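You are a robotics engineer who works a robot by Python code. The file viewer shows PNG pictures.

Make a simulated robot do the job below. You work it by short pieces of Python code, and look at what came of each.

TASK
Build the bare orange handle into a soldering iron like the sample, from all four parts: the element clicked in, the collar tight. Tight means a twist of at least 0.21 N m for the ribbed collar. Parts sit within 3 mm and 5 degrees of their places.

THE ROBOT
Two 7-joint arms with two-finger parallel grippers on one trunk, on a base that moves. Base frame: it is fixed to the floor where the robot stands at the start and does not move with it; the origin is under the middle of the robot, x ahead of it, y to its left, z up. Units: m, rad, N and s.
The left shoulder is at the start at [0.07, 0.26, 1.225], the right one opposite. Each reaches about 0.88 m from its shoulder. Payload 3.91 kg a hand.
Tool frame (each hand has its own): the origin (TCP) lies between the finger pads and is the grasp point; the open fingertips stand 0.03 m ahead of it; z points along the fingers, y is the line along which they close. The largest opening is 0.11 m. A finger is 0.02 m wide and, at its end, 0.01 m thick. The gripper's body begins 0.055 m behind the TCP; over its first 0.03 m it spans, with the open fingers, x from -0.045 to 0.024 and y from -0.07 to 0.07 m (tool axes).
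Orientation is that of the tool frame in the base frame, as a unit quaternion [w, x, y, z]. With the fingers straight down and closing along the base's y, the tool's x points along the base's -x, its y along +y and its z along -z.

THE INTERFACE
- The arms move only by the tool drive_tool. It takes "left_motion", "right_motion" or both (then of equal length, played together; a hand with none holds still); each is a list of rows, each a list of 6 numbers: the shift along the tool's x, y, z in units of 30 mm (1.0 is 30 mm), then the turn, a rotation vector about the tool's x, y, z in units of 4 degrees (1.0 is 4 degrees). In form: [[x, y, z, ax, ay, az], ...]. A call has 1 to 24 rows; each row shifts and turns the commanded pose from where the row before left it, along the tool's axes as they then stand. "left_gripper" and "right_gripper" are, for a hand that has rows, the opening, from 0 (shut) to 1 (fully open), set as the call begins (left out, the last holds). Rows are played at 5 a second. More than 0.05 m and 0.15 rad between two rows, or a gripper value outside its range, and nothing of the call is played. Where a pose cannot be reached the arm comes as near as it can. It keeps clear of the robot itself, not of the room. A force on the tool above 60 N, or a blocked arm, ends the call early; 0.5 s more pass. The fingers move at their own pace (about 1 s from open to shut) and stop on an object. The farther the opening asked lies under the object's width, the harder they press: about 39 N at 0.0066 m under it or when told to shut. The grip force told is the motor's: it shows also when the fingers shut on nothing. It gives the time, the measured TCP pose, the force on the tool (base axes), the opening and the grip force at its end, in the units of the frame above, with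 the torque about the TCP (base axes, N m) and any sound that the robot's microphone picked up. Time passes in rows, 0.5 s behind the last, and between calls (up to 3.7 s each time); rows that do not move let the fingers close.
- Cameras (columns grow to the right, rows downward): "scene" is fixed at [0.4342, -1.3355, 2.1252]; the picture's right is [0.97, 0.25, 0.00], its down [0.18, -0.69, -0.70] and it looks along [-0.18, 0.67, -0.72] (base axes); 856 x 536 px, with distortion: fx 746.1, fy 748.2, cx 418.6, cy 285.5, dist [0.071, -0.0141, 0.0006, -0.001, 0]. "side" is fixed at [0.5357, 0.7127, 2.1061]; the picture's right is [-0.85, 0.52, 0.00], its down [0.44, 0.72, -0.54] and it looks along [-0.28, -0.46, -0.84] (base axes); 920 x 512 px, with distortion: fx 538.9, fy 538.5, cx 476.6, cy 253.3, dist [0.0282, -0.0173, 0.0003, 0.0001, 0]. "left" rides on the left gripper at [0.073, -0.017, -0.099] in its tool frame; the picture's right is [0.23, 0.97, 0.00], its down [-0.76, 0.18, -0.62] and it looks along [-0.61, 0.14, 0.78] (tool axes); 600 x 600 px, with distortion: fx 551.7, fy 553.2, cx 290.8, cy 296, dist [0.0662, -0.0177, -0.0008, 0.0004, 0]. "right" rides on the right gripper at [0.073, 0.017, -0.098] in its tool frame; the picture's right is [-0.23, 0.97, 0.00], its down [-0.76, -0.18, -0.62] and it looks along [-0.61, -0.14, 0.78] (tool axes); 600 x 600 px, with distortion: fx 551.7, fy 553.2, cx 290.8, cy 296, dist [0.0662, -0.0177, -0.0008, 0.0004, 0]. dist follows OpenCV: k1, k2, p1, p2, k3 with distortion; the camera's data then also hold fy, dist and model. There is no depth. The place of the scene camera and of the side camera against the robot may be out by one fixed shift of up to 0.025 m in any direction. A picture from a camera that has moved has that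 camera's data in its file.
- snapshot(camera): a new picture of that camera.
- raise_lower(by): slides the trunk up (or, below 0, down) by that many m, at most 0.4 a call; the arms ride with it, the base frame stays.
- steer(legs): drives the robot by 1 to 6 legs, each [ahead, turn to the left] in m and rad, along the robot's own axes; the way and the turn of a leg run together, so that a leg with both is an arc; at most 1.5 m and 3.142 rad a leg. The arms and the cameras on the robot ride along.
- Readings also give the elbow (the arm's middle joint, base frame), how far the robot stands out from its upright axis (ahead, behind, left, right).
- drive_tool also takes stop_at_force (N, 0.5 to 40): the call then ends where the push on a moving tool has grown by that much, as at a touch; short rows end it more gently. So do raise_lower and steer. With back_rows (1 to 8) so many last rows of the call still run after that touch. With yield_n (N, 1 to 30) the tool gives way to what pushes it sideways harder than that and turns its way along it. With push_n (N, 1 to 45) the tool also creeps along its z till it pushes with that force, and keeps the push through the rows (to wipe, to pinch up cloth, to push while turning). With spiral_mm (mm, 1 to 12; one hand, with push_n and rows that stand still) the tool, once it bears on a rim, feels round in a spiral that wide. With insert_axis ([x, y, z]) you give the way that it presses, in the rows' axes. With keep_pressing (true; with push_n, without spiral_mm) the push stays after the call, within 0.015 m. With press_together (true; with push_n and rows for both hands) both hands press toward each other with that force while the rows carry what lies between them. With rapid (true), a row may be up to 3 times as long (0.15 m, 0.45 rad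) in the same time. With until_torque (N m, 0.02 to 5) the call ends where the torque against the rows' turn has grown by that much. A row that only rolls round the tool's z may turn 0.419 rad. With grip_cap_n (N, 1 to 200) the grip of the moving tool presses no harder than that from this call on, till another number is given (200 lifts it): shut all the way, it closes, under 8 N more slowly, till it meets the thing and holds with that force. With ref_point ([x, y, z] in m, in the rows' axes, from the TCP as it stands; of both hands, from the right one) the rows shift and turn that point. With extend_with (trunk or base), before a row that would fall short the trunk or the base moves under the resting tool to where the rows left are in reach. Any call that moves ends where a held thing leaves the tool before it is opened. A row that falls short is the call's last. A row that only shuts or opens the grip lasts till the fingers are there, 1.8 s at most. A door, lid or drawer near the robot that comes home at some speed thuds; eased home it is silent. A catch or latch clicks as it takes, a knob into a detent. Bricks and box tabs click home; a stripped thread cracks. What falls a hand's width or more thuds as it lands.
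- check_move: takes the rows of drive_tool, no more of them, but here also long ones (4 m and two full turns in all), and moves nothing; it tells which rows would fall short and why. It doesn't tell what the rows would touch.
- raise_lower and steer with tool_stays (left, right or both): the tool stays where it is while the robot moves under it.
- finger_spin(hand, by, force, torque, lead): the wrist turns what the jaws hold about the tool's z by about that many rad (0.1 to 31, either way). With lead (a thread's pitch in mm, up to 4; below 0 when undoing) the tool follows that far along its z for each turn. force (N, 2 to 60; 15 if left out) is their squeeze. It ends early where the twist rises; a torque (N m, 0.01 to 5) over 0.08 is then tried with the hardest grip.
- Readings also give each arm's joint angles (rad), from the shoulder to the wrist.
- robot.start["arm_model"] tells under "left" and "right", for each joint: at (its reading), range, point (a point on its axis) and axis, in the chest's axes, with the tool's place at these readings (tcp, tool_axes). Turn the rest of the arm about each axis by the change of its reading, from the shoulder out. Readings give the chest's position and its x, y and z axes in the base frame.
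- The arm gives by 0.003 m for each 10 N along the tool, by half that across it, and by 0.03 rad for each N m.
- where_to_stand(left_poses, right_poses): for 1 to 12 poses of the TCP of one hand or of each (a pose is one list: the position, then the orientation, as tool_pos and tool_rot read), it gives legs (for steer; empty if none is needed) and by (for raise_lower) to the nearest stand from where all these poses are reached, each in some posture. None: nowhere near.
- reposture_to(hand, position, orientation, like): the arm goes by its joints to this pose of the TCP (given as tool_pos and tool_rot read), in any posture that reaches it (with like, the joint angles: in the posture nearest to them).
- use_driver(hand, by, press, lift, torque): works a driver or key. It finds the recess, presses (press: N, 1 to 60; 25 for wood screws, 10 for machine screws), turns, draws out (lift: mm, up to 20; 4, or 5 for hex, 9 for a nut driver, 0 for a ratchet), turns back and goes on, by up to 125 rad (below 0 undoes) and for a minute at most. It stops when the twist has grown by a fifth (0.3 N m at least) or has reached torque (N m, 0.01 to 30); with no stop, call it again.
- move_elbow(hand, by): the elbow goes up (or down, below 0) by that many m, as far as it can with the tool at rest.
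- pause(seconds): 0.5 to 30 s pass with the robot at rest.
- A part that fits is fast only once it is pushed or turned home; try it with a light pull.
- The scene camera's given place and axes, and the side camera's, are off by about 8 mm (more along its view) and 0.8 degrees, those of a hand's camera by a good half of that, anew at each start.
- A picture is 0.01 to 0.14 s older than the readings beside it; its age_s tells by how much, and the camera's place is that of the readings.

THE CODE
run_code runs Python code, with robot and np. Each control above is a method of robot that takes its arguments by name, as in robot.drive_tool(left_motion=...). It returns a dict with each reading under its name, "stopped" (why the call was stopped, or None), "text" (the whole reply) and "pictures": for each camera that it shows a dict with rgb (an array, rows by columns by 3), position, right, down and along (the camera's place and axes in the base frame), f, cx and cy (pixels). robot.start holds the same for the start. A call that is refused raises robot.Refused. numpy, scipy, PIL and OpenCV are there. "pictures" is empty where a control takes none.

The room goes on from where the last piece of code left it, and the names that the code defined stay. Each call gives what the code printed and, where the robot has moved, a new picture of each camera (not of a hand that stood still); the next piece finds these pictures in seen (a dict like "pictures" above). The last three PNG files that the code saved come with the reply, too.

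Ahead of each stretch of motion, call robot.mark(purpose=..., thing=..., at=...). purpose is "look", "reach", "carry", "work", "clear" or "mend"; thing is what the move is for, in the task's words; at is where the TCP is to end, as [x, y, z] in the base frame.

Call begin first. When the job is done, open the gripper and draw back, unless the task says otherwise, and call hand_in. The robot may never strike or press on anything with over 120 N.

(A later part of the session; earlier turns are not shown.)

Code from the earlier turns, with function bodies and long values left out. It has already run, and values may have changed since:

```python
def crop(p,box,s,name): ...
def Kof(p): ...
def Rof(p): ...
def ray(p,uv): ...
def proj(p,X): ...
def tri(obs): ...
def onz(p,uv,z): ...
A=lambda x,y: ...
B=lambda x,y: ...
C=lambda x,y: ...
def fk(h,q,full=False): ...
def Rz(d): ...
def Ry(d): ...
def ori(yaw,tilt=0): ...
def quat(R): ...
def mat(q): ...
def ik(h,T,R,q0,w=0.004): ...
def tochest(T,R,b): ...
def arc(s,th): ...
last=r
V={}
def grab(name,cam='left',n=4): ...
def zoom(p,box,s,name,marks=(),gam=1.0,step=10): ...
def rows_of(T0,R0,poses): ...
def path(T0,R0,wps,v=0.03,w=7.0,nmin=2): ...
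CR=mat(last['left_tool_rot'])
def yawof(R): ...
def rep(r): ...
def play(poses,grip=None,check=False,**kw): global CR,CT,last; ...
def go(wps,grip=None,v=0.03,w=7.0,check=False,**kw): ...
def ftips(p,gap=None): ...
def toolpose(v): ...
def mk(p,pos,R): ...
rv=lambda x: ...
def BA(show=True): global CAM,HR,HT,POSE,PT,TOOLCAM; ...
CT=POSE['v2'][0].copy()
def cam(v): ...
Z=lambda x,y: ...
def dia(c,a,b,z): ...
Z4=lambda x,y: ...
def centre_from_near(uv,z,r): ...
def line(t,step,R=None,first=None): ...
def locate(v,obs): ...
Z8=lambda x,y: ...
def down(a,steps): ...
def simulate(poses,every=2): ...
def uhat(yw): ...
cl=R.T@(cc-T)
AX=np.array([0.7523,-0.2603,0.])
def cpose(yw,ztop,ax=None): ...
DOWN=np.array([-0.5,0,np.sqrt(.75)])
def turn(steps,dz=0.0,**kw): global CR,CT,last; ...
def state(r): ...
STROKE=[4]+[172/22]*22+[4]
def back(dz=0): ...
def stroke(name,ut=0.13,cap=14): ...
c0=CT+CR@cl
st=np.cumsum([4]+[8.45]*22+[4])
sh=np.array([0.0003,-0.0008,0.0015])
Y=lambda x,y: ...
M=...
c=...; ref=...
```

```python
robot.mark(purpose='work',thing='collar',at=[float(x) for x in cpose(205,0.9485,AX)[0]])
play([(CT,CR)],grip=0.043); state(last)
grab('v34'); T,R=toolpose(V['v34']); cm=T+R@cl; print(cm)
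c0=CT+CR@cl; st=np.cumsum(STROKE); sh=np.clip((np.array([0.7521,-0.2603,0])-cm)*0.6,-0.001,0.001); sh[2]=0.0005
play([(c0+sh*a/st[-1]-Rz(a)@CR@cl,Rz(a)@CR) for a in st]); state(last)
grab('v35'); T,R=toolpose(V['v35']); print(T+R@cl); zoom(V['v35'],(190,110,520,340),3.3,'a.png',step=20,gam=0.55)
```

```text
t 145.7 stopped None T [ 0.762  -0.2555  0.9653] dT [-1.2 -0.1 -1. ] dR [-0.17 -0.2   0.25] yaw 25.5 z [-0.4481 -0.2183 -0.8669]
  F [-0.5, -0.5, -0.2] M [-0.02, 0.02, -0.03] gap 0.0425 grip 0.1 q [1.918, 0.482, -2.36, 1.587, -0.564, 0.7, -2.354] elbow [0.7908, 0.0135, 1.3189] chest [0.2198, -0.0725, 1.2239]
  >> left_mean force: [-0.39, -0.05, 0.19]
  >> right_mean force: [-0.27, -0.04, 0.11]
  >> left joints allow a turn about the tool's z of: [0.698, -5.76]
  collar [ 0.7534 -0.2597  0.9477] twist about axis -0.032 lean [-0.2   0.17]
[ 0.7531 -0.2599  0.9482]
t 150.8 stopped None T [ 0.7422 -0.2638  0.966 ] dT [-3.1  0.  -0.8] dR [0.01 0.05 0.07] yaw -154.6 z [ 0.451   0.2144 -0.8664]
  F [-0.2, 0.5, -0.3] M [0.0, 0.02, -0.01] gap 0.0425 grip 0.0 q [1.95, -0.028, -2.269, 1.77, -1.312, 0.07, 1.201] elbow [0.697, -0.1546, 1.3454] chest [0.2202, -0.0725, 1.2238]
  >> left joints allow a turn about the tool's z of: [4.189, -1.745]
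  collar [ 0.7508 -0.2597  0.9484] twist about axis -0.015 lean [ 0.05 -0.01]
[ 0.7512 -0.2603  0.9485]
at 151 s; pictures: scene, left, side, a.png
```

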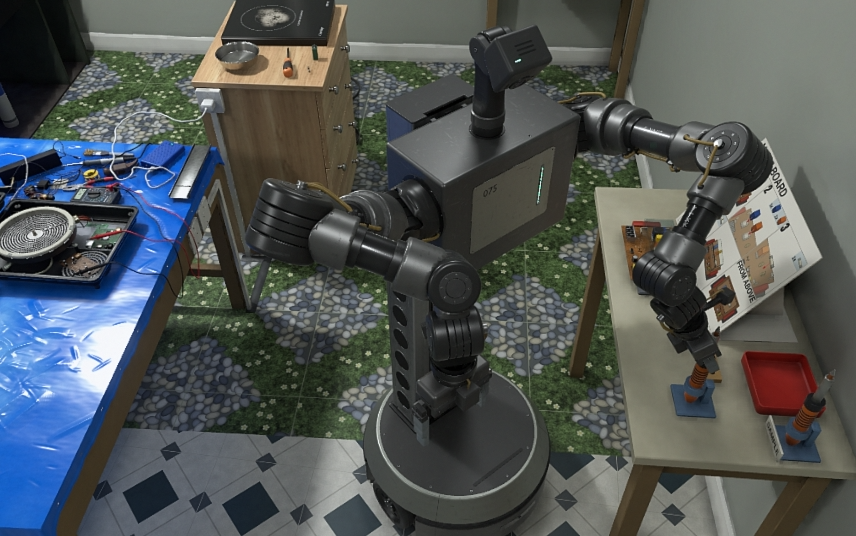

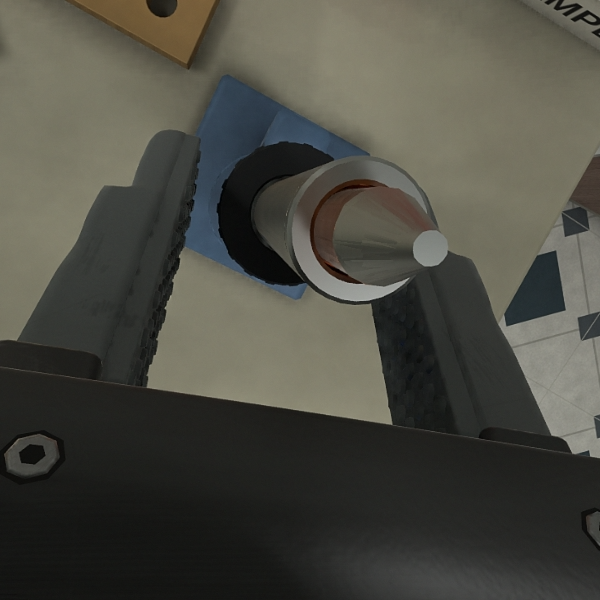

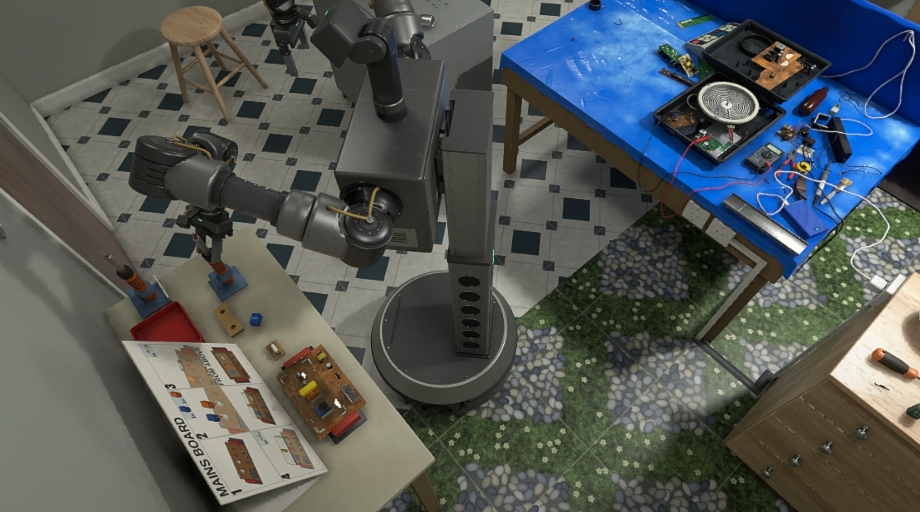

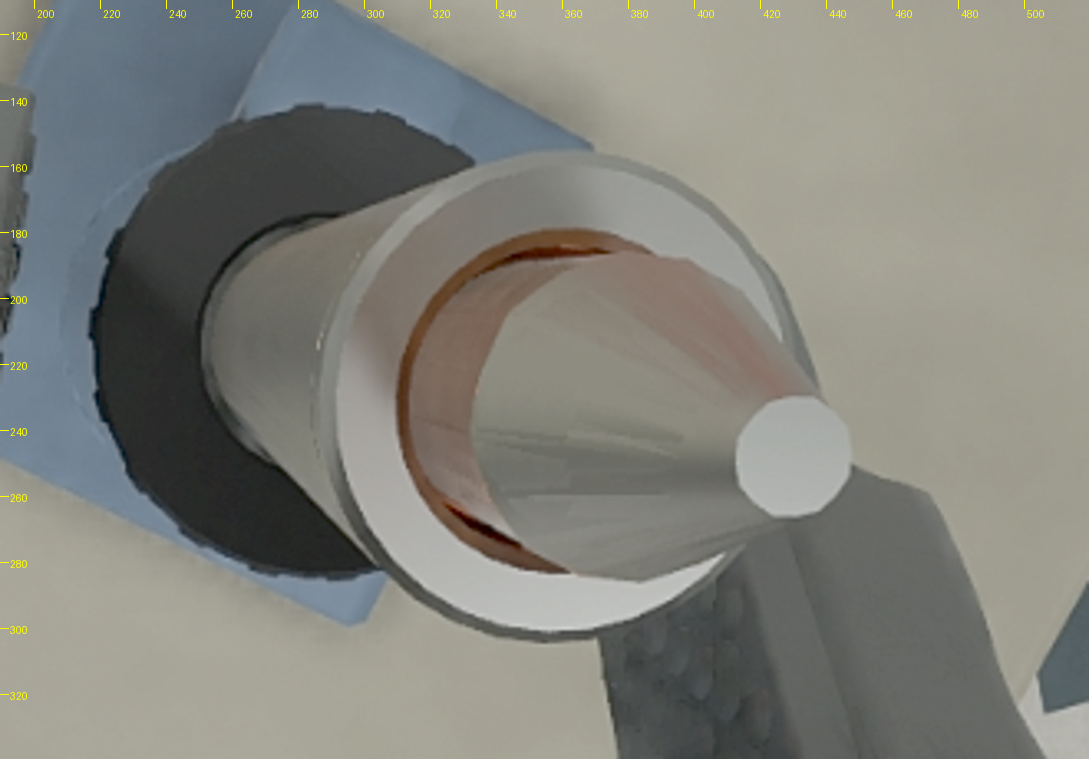

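```python
cl=cl+0.0008*np.array([np.sqrt(.75),0,0.5])
robot.mark(purpose='work',thing='collar',at=[float(x) for x in cpose(45,0.948,AX)[0]])
play([(CT,CR)],grip=0.0,grip_cap_n=15); state(last)
r=turn([3,4,5,5,5,5]+[7.5]*17+[5.5],push_n=2,insert_axis=[float(x) for x in DOWN],until_torque=0.14)
grab('v36'); zoom(V['v36'],(190,110,520,340),3.3,'a.png',step=20,gam=0.55)
```

```text
t 151.7 stopped None T [ 0.7432 -0.2641  0.9665] dT [-2.1 -0.3 -0.3] dR [-0.02  0.04  0.18] yaw -154.5 z [ 0.4507  0.2149 -0.8664]
  F [0.5, 0.1, 0.4] M [0.01, -0.03, 0.03] gap 0.0309 grip 14.6 q [1.948, -0.03, -2.271, 1.765, -1.312, 0.073, 1.197] elbow [0.6952, -0.1525, 1.3416] chest [0.2197, -0.0725, 1.2238]
  >> left_mean force: [0.03, -0.04, -0.11]
  >> right_mean force: [-0.08, 0.2, 0.02]
  >> left joints allow a turn about the tool's z of: [4.189, -1.745]
  collar [ 0.7525 -0.2597  0.9489] twist about axis 0.031 lean [0.04 0.02]
t 152.9 stopped stopped in row 3 (left hand): the torque grew by the amount asked; the commanded pose is now the measured one T [ 0.7423 -0.2642  0.9651] dT [-19.6 -12.1  -1.7] dR [ -0.12  -0.07 153.78] yaw -160.9 z [ 0.474   0.1639 -0.8651]
  F [0.2, 0.6, 0.7] M [-0.03, -0.01, -0.11] gap 0.0309 grip 14.7 q [1.957, -0.014, -2.271, 1.824, -1.292, 0.003, 1.138] elbow [0.6983, -0.1508, 1.348] chest [0.2198, -0.0724, 1.2238]
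  >> left joints allow a turn about the tool's z of: [4.189, -1.745]
  >> stopped in row 3 (left hand): the torque grew by the amount asked; the commanded pose is now the measured one
  collar [ 0.7521 -0.2608  0.9475] twist about axis -0.115 lean [-0.1  -0.03]
at 153 s; pictures: scene, left, side, a.png
```

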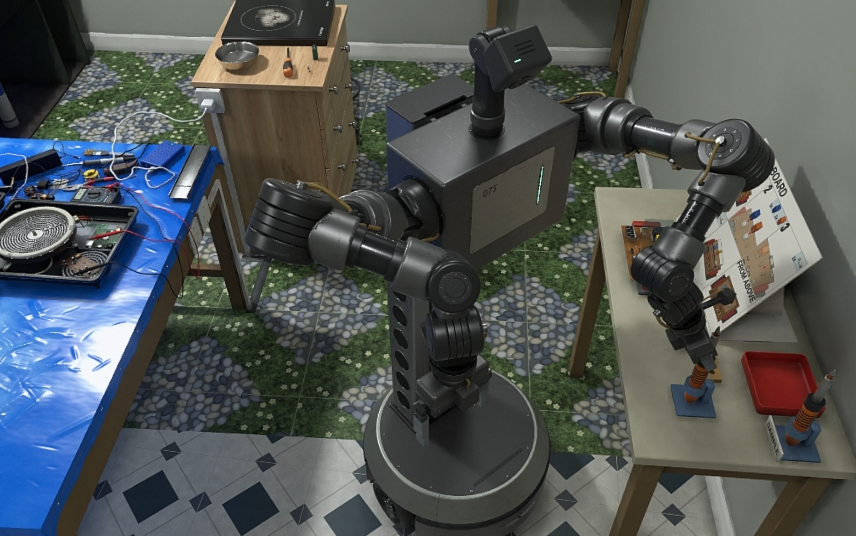

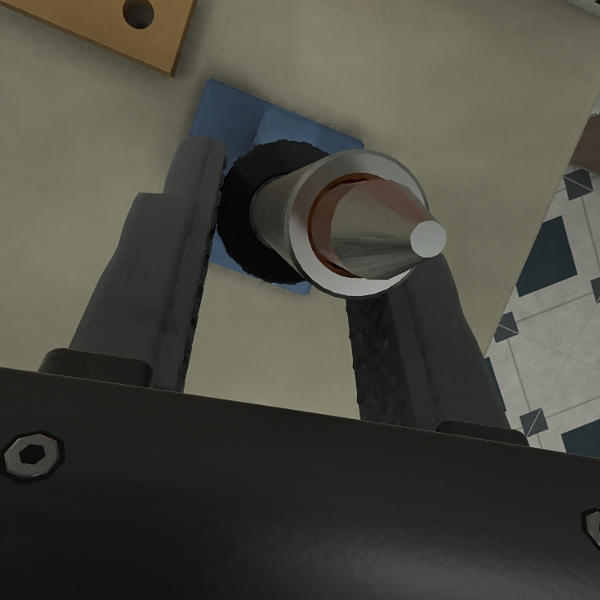

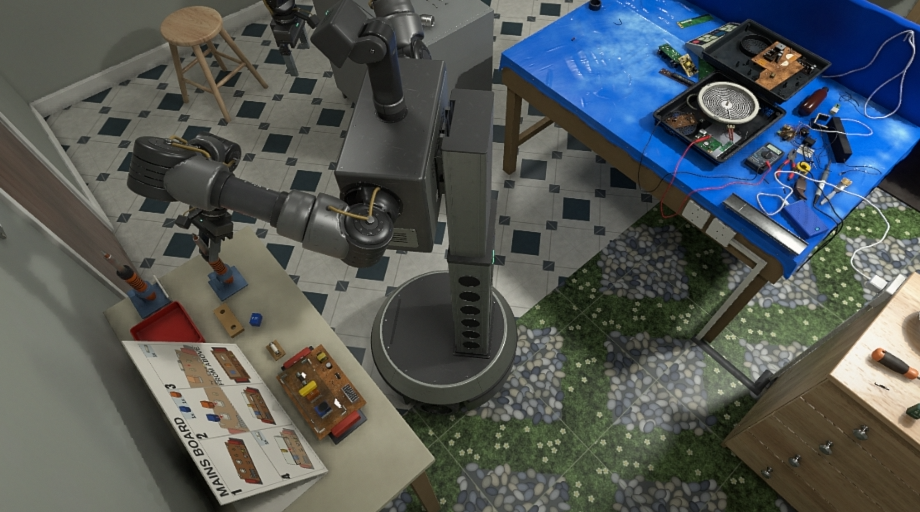

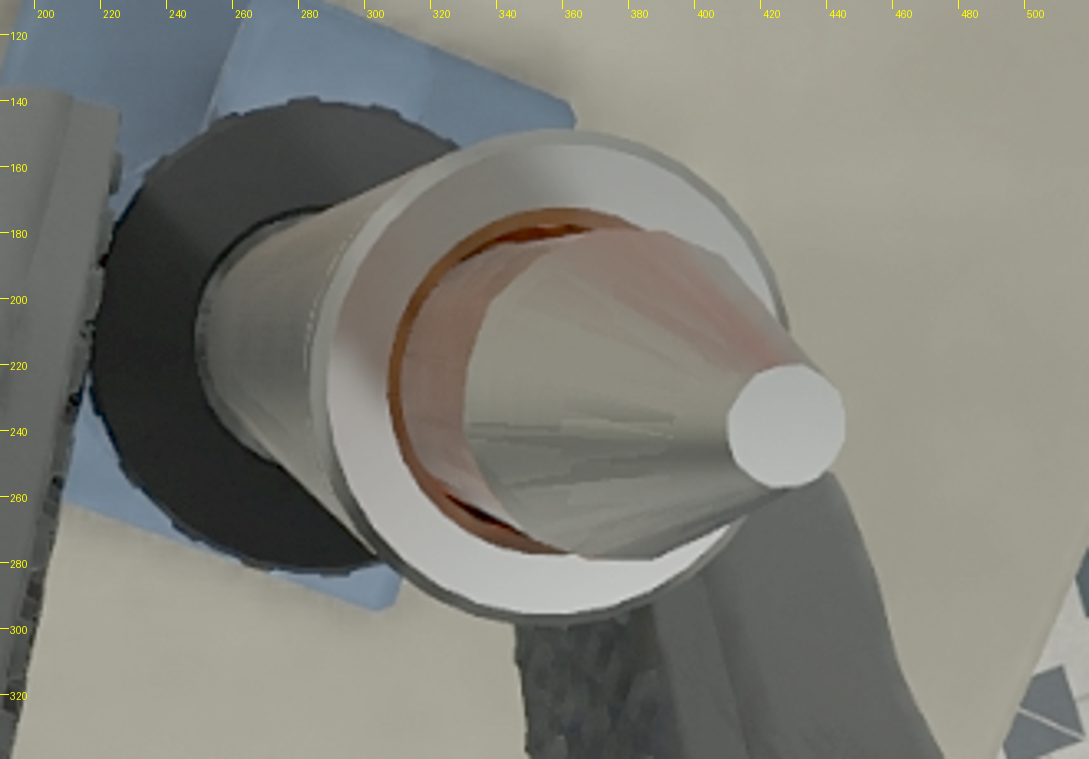

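```python
CT=np.array(last['left_tool_pos']); CR=mat(last['left_tool_rot'])
robot.mark(purpose='work',thing='collar',at=[float(x) for x in CT])
def tw(r):
    R=mat(r['left_tool_rot']); return r['left_torque'][2]-np.cross(R@cl,r['left_force'])[2]
play([(CT,CR)],grip=0.0,grip_cap_n=200); state(last)
r=turn([0.3]*4+[0,0],until_torque=0.45)
```

```text
t 153.3 stopped None T [ 0.7423 -0.2642  0.9651] dT [0. 0. 0.] dR [0. 0. 0.] yaw -160.9 z [ 0.474   0.1639 -0.8651]
  F [0.7, 0.6, 0.1] M [-0.06, -0.07, 0.03] gap 0.0303 grip 37.9 q [1.957, -0.014, -2.271, 1.822, -1.292, 0.005, 1.138] elbow [0.6983, -0.1508, 1.348] chest [0.2198, -0.0724, 1.2238]
  >> left_mean force: [0.56, 1.08, 0.61]
  >> right_mean force: [0.37, 0.2, -0.29]
  >> left joints allow a turn about the tool's z of: [4.189, -1.745]
  collar [ 0.7521 -0.2608  0.9475] twist about axis 0.026 lean [-0.1  -0.03]
t 155.4 stopped None T [ 0.7422 -0.264   0.9651] dT [-0. -0.  0.] dR [-0.06 -0.06  0.09] yaw -162.0 z [ 0.478   0.1538 -0.8648]
  F [2.8, 1.6, 1.2] M [-0.01, -0.07, 0.05] gap 0.0302 grip 37.2 q [1.958, -0.012, -2.269, 1.831, -1.29, -0.003, 1.129] elbow [0.7017, -0.1503, 1.3458] chest [0.2201, -0.0723, 1.2238]
  >> left_mean force: [2.66, 0.48, 1.24]
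  >> right_mean force: [0.07, -0.22, 0.08]
  >> left joints allow a turn about the tool's z of: [4.189, -1.92]
  collar [ 0.7521 -0.2608  0.9475] twist about axis 0.043 lean [-0.16  0.03]
at 155 s; pictures: scene, side
```

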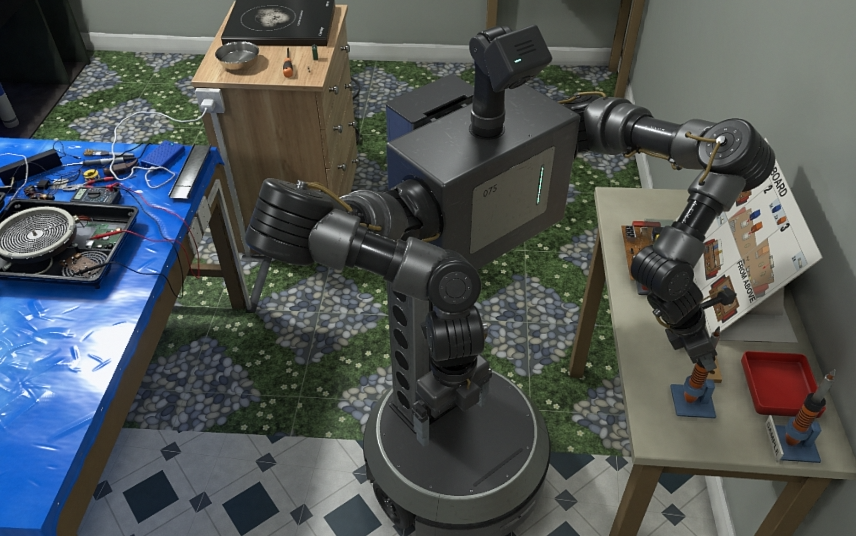

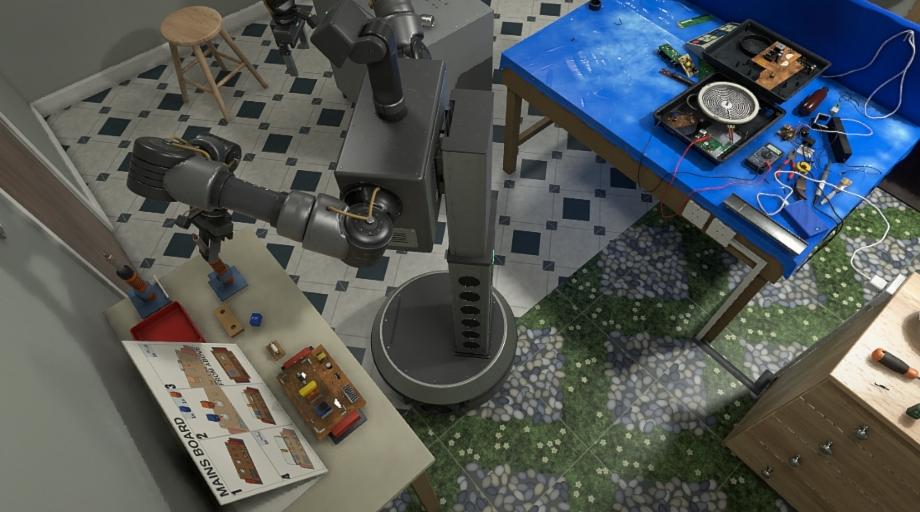

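```python
grab('v37a')
r=turn([0.5]*10,until_torque=0.28)
grab('v37'); zoom(V['v37a'],(190,110,520,340),3.3,'b.png',step=20,gam=0.55); zoom(V['v37'],(190,110,520,340),3.3,'a.png',step=20,gam=0.55)
```

```text
t 158.3 stopped stopped in row 8 (left hand): the torque grew by the amount asked; the commanded pose is now the measured one T [ 0.7419 -0.2632  0.9657] dT [-0.1 -0.1  0.6] dR [-0.02 -0.19  2.34] yaw -164.8 z [ 0.4868  0.1313 -0.8636]
  F [1.1, 1.1, 0.2] M [-0.2, -0.25, -0.08] gap 0.0302 grip 37.5 q [1.962, -0.003, -2.271, 1.859, -1.279, -0.037, 1.1] elbow [0.6995, -0.1455, 1.3516] chest [0.2198, -0.0723, 1.2238]
  >> left joints allow a turn about the tool's z of: [4.189, -1.92]
  >> stopped in row 8 (left hand): the torque grew by the amount asked; the commanded pose is now the measured one
  collar [ 0.752  -0.2605  0.9482] twist about axis -0.088 lean [-0.29 -0.01]
at 158 s; pictures: scene, left, side, b.png, a.png
```

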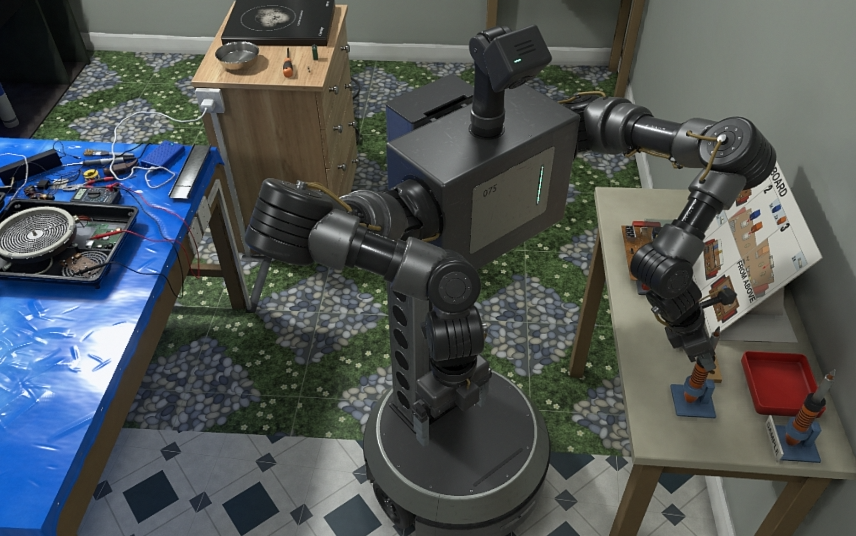

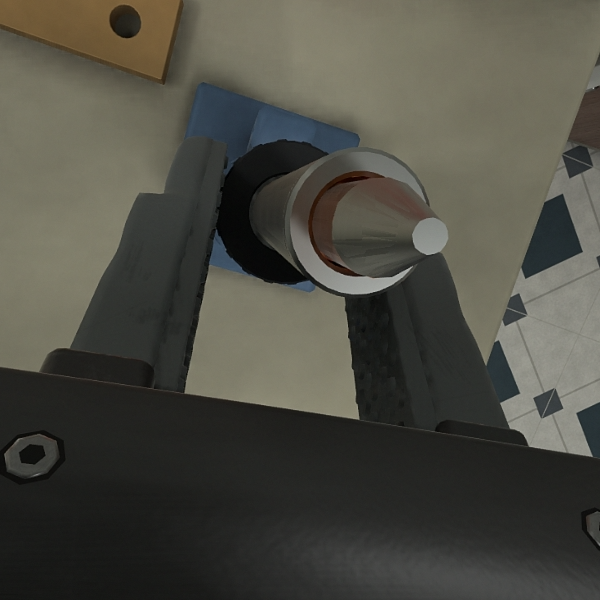

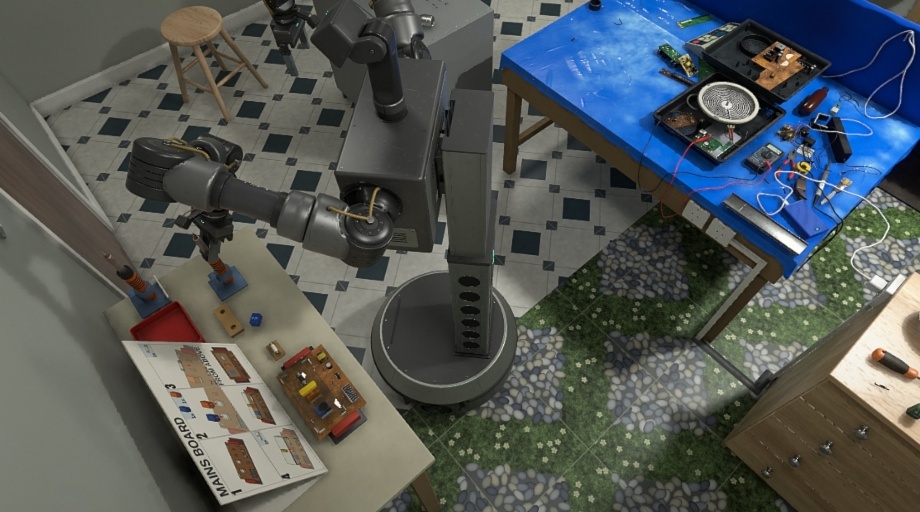

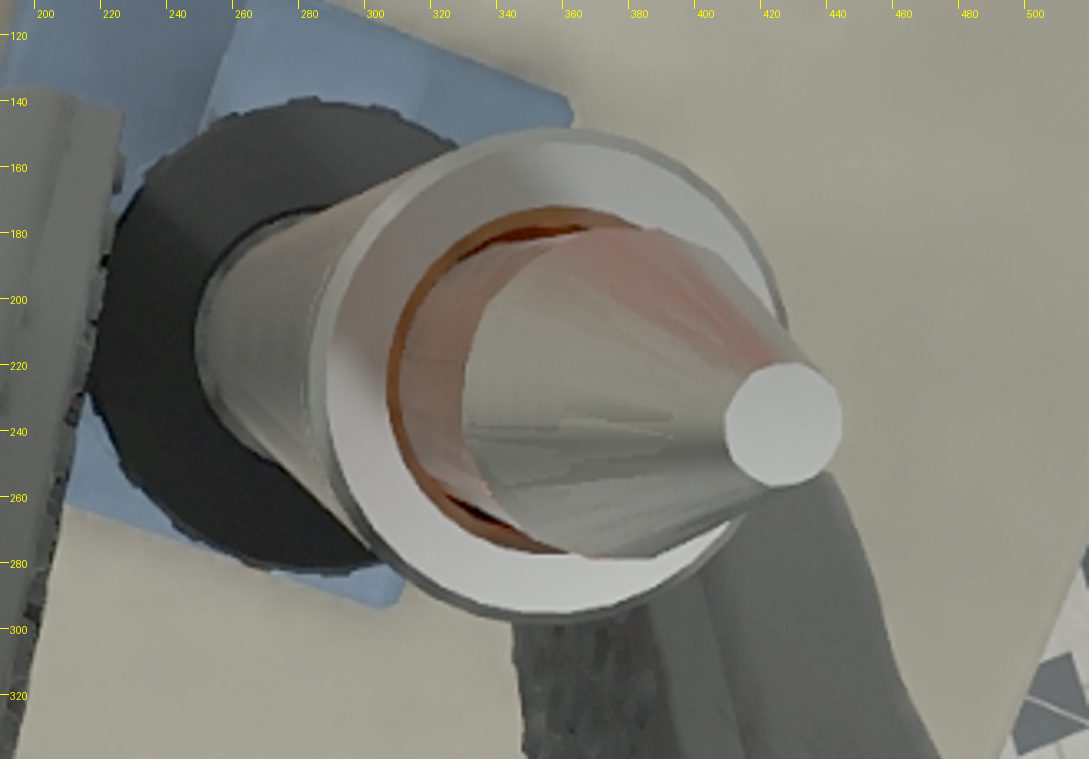

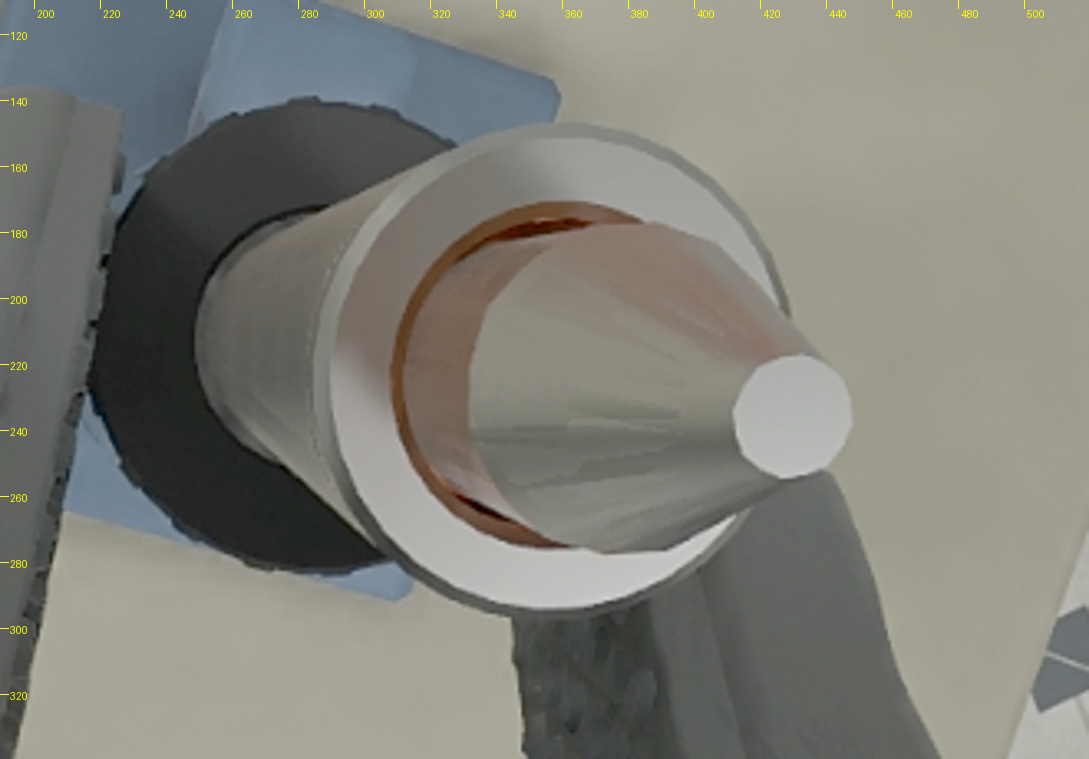

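```python
CT=np.array(last['left_tool_pos']); CR=mat(last['left_tool_rot'])
r=turn([0.3]*4,until_torque=0.42)
```

```text
t 160.0 stopped None T [ 0.7419 -0.2631  0.9657] dT [ 0.1 -0.1  0. ] dR [0.   0.14 0.25] yaw -165.7 z [ 0.4868  0.1233 -0.8648]
  F [1.8, -0.2, 0.1] M [0.17, 0.13, 0.28] gap 0.0302 grip 37.3 q [1.963, -0.002, -2.271, 1.866, -1.278, -0.044, 1.093] elbow [0.7028, -0.1452, 1.3483] chest [0.2201, -0.0725, 1.2238]
  >> left joints allow a turn about the tool's z of: [4.189, -1.92]
  collar [ 0.752  -0.2606  0.9481] twist about axis 0.287 lean [-0.15 -0.  ]
at 160 s; pictures: scene, side
```

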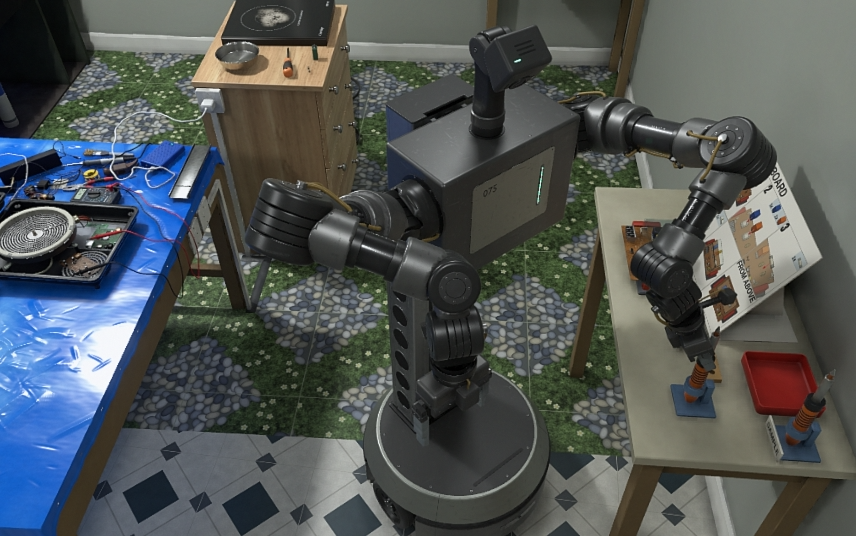

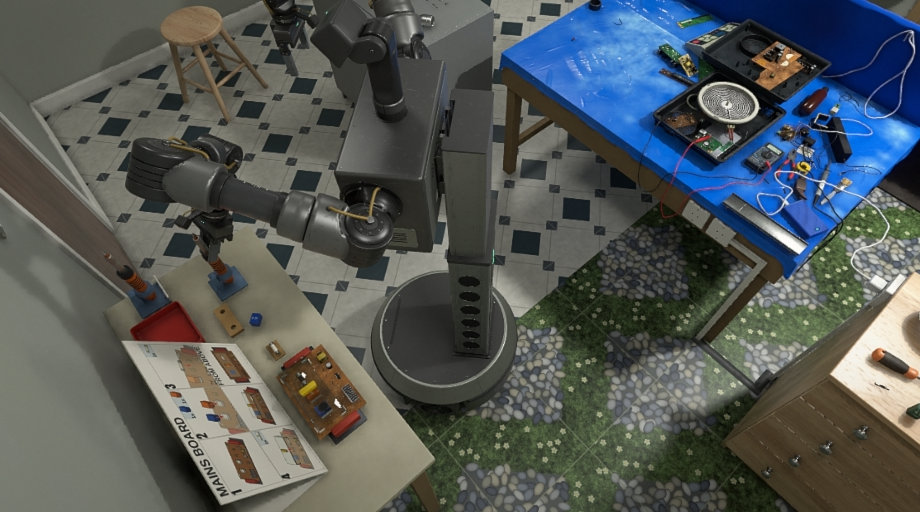

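```python
for i in range(3):
    r=robot.pause(seconds=0.5); print(r['time_s'],round(tw(r),3),r['left_torque'],r['left_force'],round(yawof(mat(r['left_tool_rot'])),2),[l for l in r['text'].splitlines() if 'heard' in l])
last=r
```

```text
160.5 0.114 [-0.12, -0.24, 0.11] [1.9, 0.1, -0.1] -165.7 []
161.0 0.218 [0.08, -0.07, 0.22] [1.4, 0.5, 0.4] -165.85 []
161.5 0.175 [0.09, 0.0, 0.18] [2.8, 1.2, 1.0] -165.85 []
at 162 s; pictures: scene, side
```

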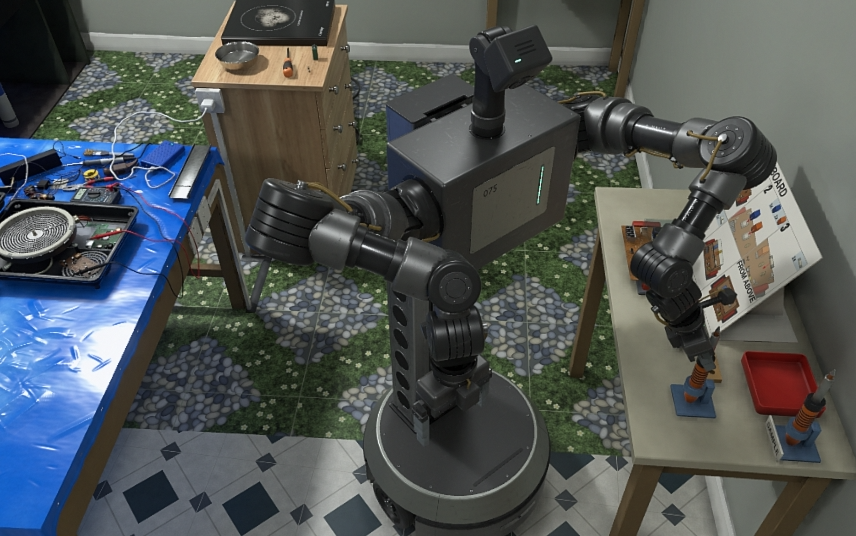

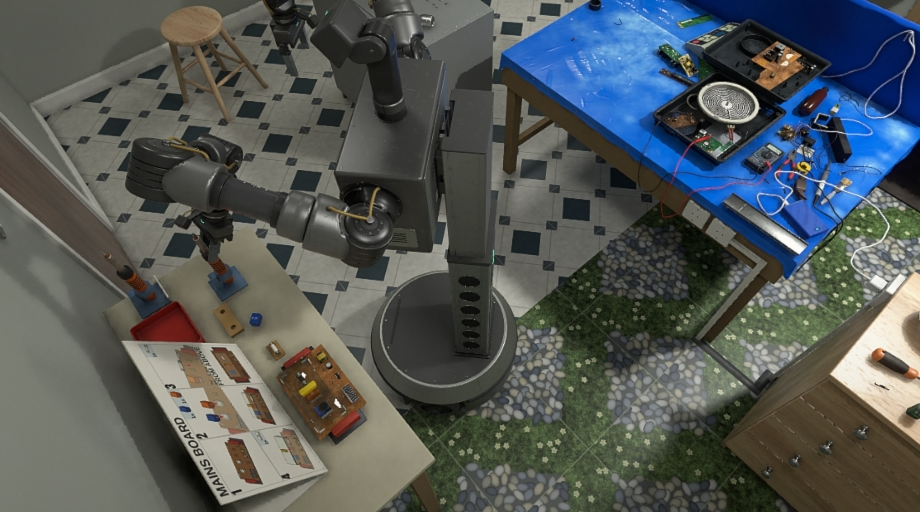

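```python
def reads(n=4):
    global last
    out=[tw(last)]
    for i in range(n):
        r=robot.pause(seconds=0.5); last=r; out.append(tw(r)); print(r['time_s'],round(tw(r),3),r['left_torque'],r['left_force'],round(yawof(mat(r['left_tool_rot'])),2),[l for l in r['text'].splitlines() if 'heard' in l])
    print('mean',np.mean(out))
r=turn([0.2,0.2],until_torque=0.4)
reads()
```

```text
t 162.0 stopped None T [ 0.7419 -0.263   0.9657] dT [ 0.1 -0.1  0. ] dR [ 0.09 -0.07  0.43] yaw -166.0 z [ 0.4905  0.1226 -0.8628]
  F [1.0, 0.7, -3.1] M [0.12, 0.01, 0.31] gap 0.0302 grip 37.6 q [1.965, -0.002, -2.269, 1.868, -1.278, -0.045, 1.093] elbow [0.7028, -0.1452, 1.3483] chest [0.2209, -0.0742, 1.224]
  >> left joints allow a turn about the tool's z of: [4.189, -1.92]
  collar [ 0.7521 -0.2605  0.9482] twist about axis 0.305 lean [-0.36 -0.09]
162.5 0.237 [-0.17, 0.03, 0.26] [0.2, 2.3, -3.3] -165.96 []
163.0 0.232 [0.23, 0.1, 0.23] [0.4, -0.1, -2.4] -166.09 []
163.5 0.062 [0.05, -0.1, 0.07] [0.5, 0.9, -3.0] -166.09 []
164.1 0.108 [-0.17, -0.09, 0.12] [1.4, 1.5, -2.9] -166.09 []
mean 0.18899162414088239
at 164 s; pictures: scene, side
```

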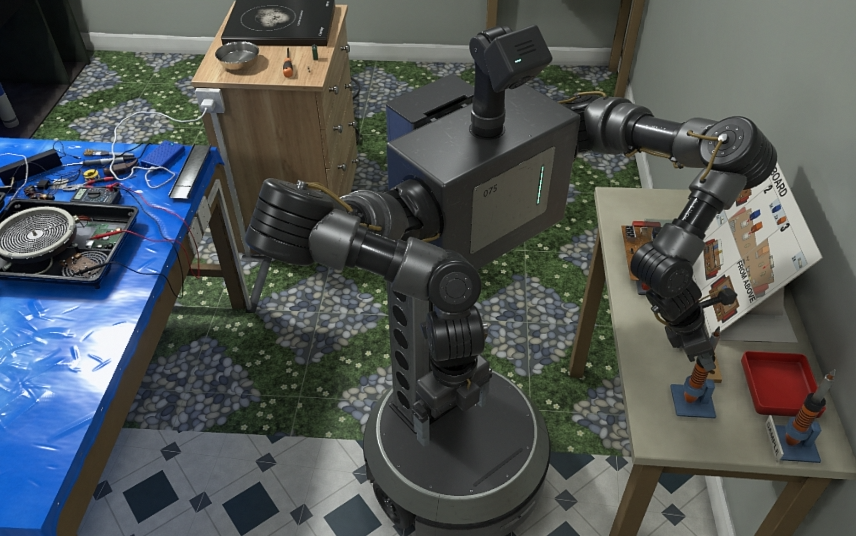

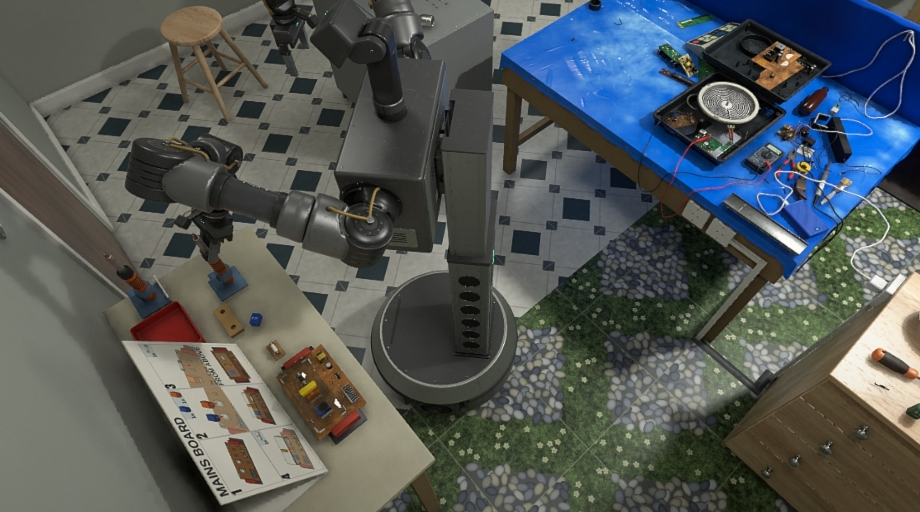

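```python
r=turn([0.4]*5,until_torque=0.38)
reads(2)
grab('v38'); zoom(V['v38'],(190,110,520,340),3.3,'a.png',step=20,gam=0.55)
```

```text
t 165.7 stopped stopped in row 4 (left hand): the torque grew by the amount asked; the commanded pose is now the measured one T [ 0.7419 -0.2628  0.9658] dT [ 0.2 -0.2  0.1] dR [0.03 0.2  1.22] yaw -167.2 z [ 0.4888  0.1113 -0.8653]
  F [-0.4, 0.7, 0.6] M [0.08, 0.04, 0.01] gap 0.0302 grip 37.5 q [1.965, 0.005, -2.269, 1.874, -1.272, -0.058, 1.073] elbow [0.7044, -0.1408, 1.3483] chest [0.2193, -0.074, 1.2251]
  >> left joints allow a turn about the tool's z of: [4.014, -1.92]
  >> stopped in row 4 (left hand): the torque grew by the amount asked; the commanded pose is now the measured one
  collar [ 0.752  -0.2605  0.9482] twist about axis 0.002 lean [-0.08 -0.02]
166.2 0.009 [0.15, 0.12, 0.01] [-0.1, 0.1, -0.3] -167.16 []
166.8 0.01 [0.29, 0.04, 0.01] [-0.1, 0.0, 0.8] -167.13 []
mean 0.006840921249108091
at 167 s; pictures: scene, side, a.png
```

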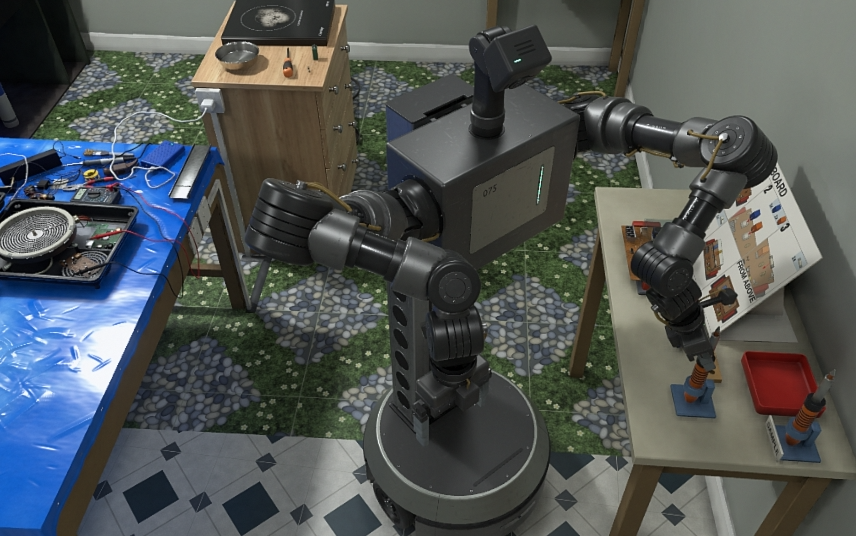

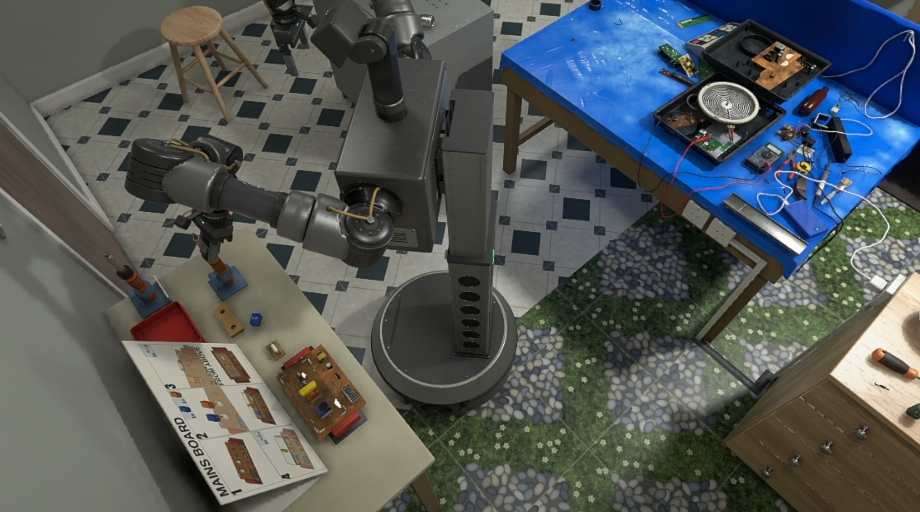

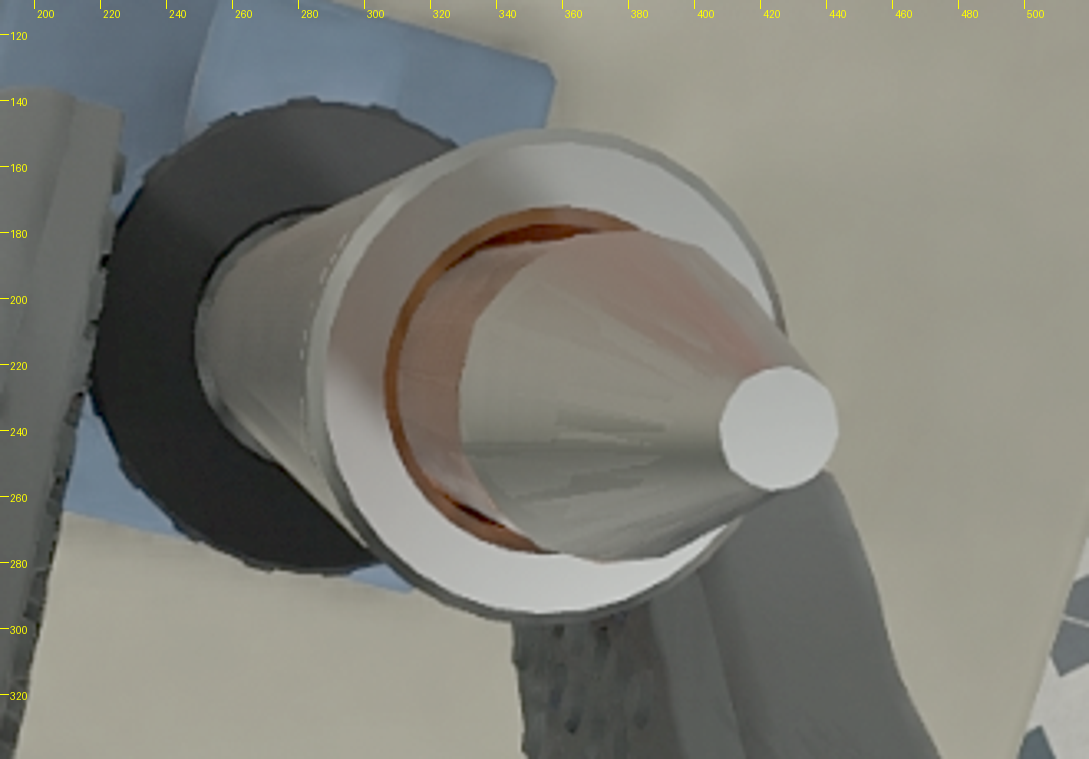

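```python
CT=np.array(last['left_tool_pos']); CR=mat(last['left_tool_rot'])
reads(4); print(last['text'])
```

```text
167.3 0.097 [0.26, 0.25, 0.11] [-0.5, 1.2, 1.3] -167.16 []
167.8 -0.041 [0.07, 0.01, -0.04] [-0.8, -0.1, -0.3] -167.05 []
168.3 0.067 [-0.05, 0.02, 0.07] [0.1, 0.3, 0.8] -167.05 []
168.8 0.044 [0.04, 0.07, 0.05] [-0.1, 0.6, 0.7] -167.05 []
mean 0.035307304530102876
time_s: 168.8
left_tool_pos: [0.7419, -0.2628, 0.9657]
left_tool_rot: [-0.029, 0.96, 0.109, 0.258]
left_force: [-0.1, 0.6, 0.7]
left_mean force: [0.33, 0.85, 0.34]
left_torque: [0.04, 0.07, 0.05]
left_finger_gap: 0.0302
left_grip_force: 37.7
left_joint angles: [1.965, 0.005, -2.269, 1.874, -1.272, -0.056, 1.075]
left_elbow: [0.7052, -0.1438, 1.3518]
right_tool_pos: [0.3108, -0.6338, 1.1314]
right_tool_rot: [0.0, 0.32, 0.948, 0.0]
right_force: [-0.9, 0.5, -0.2]
right_mean force: [0.11, -0.1, 0.21]
right_torque: [-0.01, -0.04, -0.02]
right_finger_gap: 0.1099
right_grip_force: 0.2
right_joint angles: [-0.429, 2.351, 0.511, 2.162, -1.094, 0.529, 2.663]
right_elbow: [0.0735, -0.6119, 1.4643]
trunk travel left (down, up): [-0.734, 0.206]
robot x, y, heading: [0.218, -0.0754, -0.647]
stands out: [0.569, 0.284, 0.33, 0.601]
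chest position: [0.2193, -0.0741, 1.225]
chest axes: [[0.796, -0.6053, -0.0001], [0.6053, 0.796, 0.0001], [0.0, -0.0001, 1.0]]
at 169 s; pictures: scene, side
```

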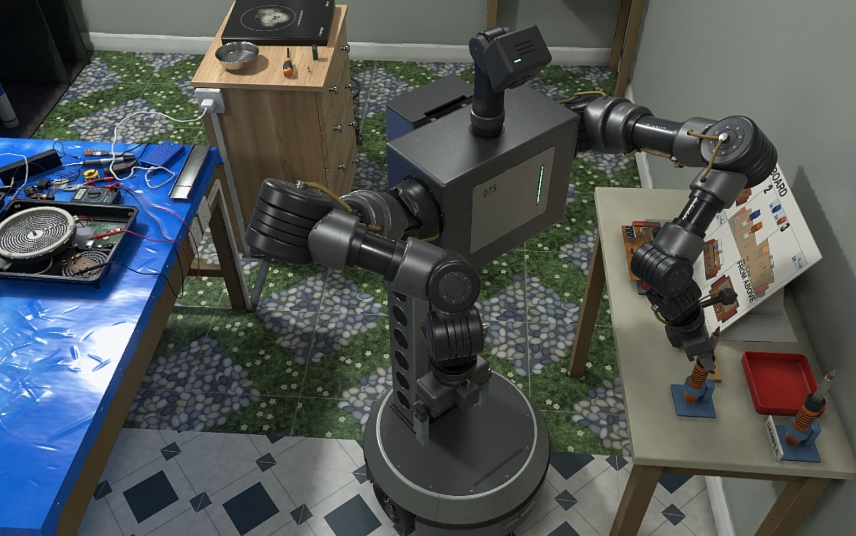

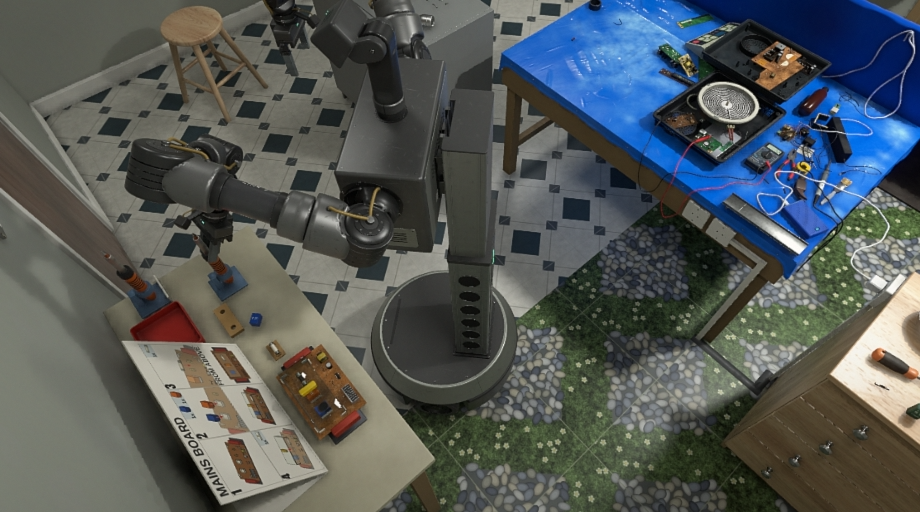

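```python
t=CT-CR[:,2]*0.13-uhat(193)*0.04
robot.mark(purpose='clear',thing='collar',at=[float(x) for x in t])
play([(CT,CR)],grip=0.07)
go([(t,CR)],v=0.025)
grab('v39'); grab('s39','scene',n=8); grab('d39','side',n=8)
zoom(V['v39'],(150,0,450,220),4,'a.png',[proj(cam(V['v39']),AX+[0,0,z]) for z in (1.0395,1.016,0.949)],step=20,gam=0.7)
zoom(V['s39'],(630,290,850,480),5,'b.png',gam=0.8,step=20); zoom(V['d39'],(90,220,310,380),5,'c.png',gam=0.8,step=20)
```

```text
t 169.9 stopped None T [ 0.7419 -0.2631  0.9656] dT [ 0.  -0.3 -0.2] dR [0. 0. 0.] yaw -167.1 z [ 0.4885  0.1132 -0.8652]
  F [0.2, 0.9, 0.1] M [0.02, 0.02, -0.01] gap 0.0704 grip 0.0 q [1.963, 0.003, -2.269, 1.873, -1.272, -0.056, 1.073] elbow [0.7061, -0.1438, 1.3505] chest [0.2194, -0.0742, 1.225]
  >> left_mean force: [0.05, 0.01, -0.03]
  >> right_mean force: [0.06, 0.01, 0.04]
  >> left joints allow a turn about the tool's z of: [4.014, -1.92]
t 172.3 stopped None T [ 0.6393 -0.2865  1.0777] dT [-0.1  0.  -0.6] dR [-0.  0.  0.] yaw -167.1 z [ 0.4885  0.1132 -0.8652]
  F [0.2, -0.2, 0.0] M [-0.03, 0.0, 0.01] gap 0.0704 grip 0.2 q [2.29, -0.171, -2.107, 2.0, -1.244, 0.291, 1.269] elbow [0.6041, -0.1549, 1.4556] chest [0.2196, -0.0742, 1.2255]
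  >> left joints allow a turn about the tool's z of: [3.142, -1.745]
at 172 s; pictures: scene, left, side, a.png, b.png, c.png
```

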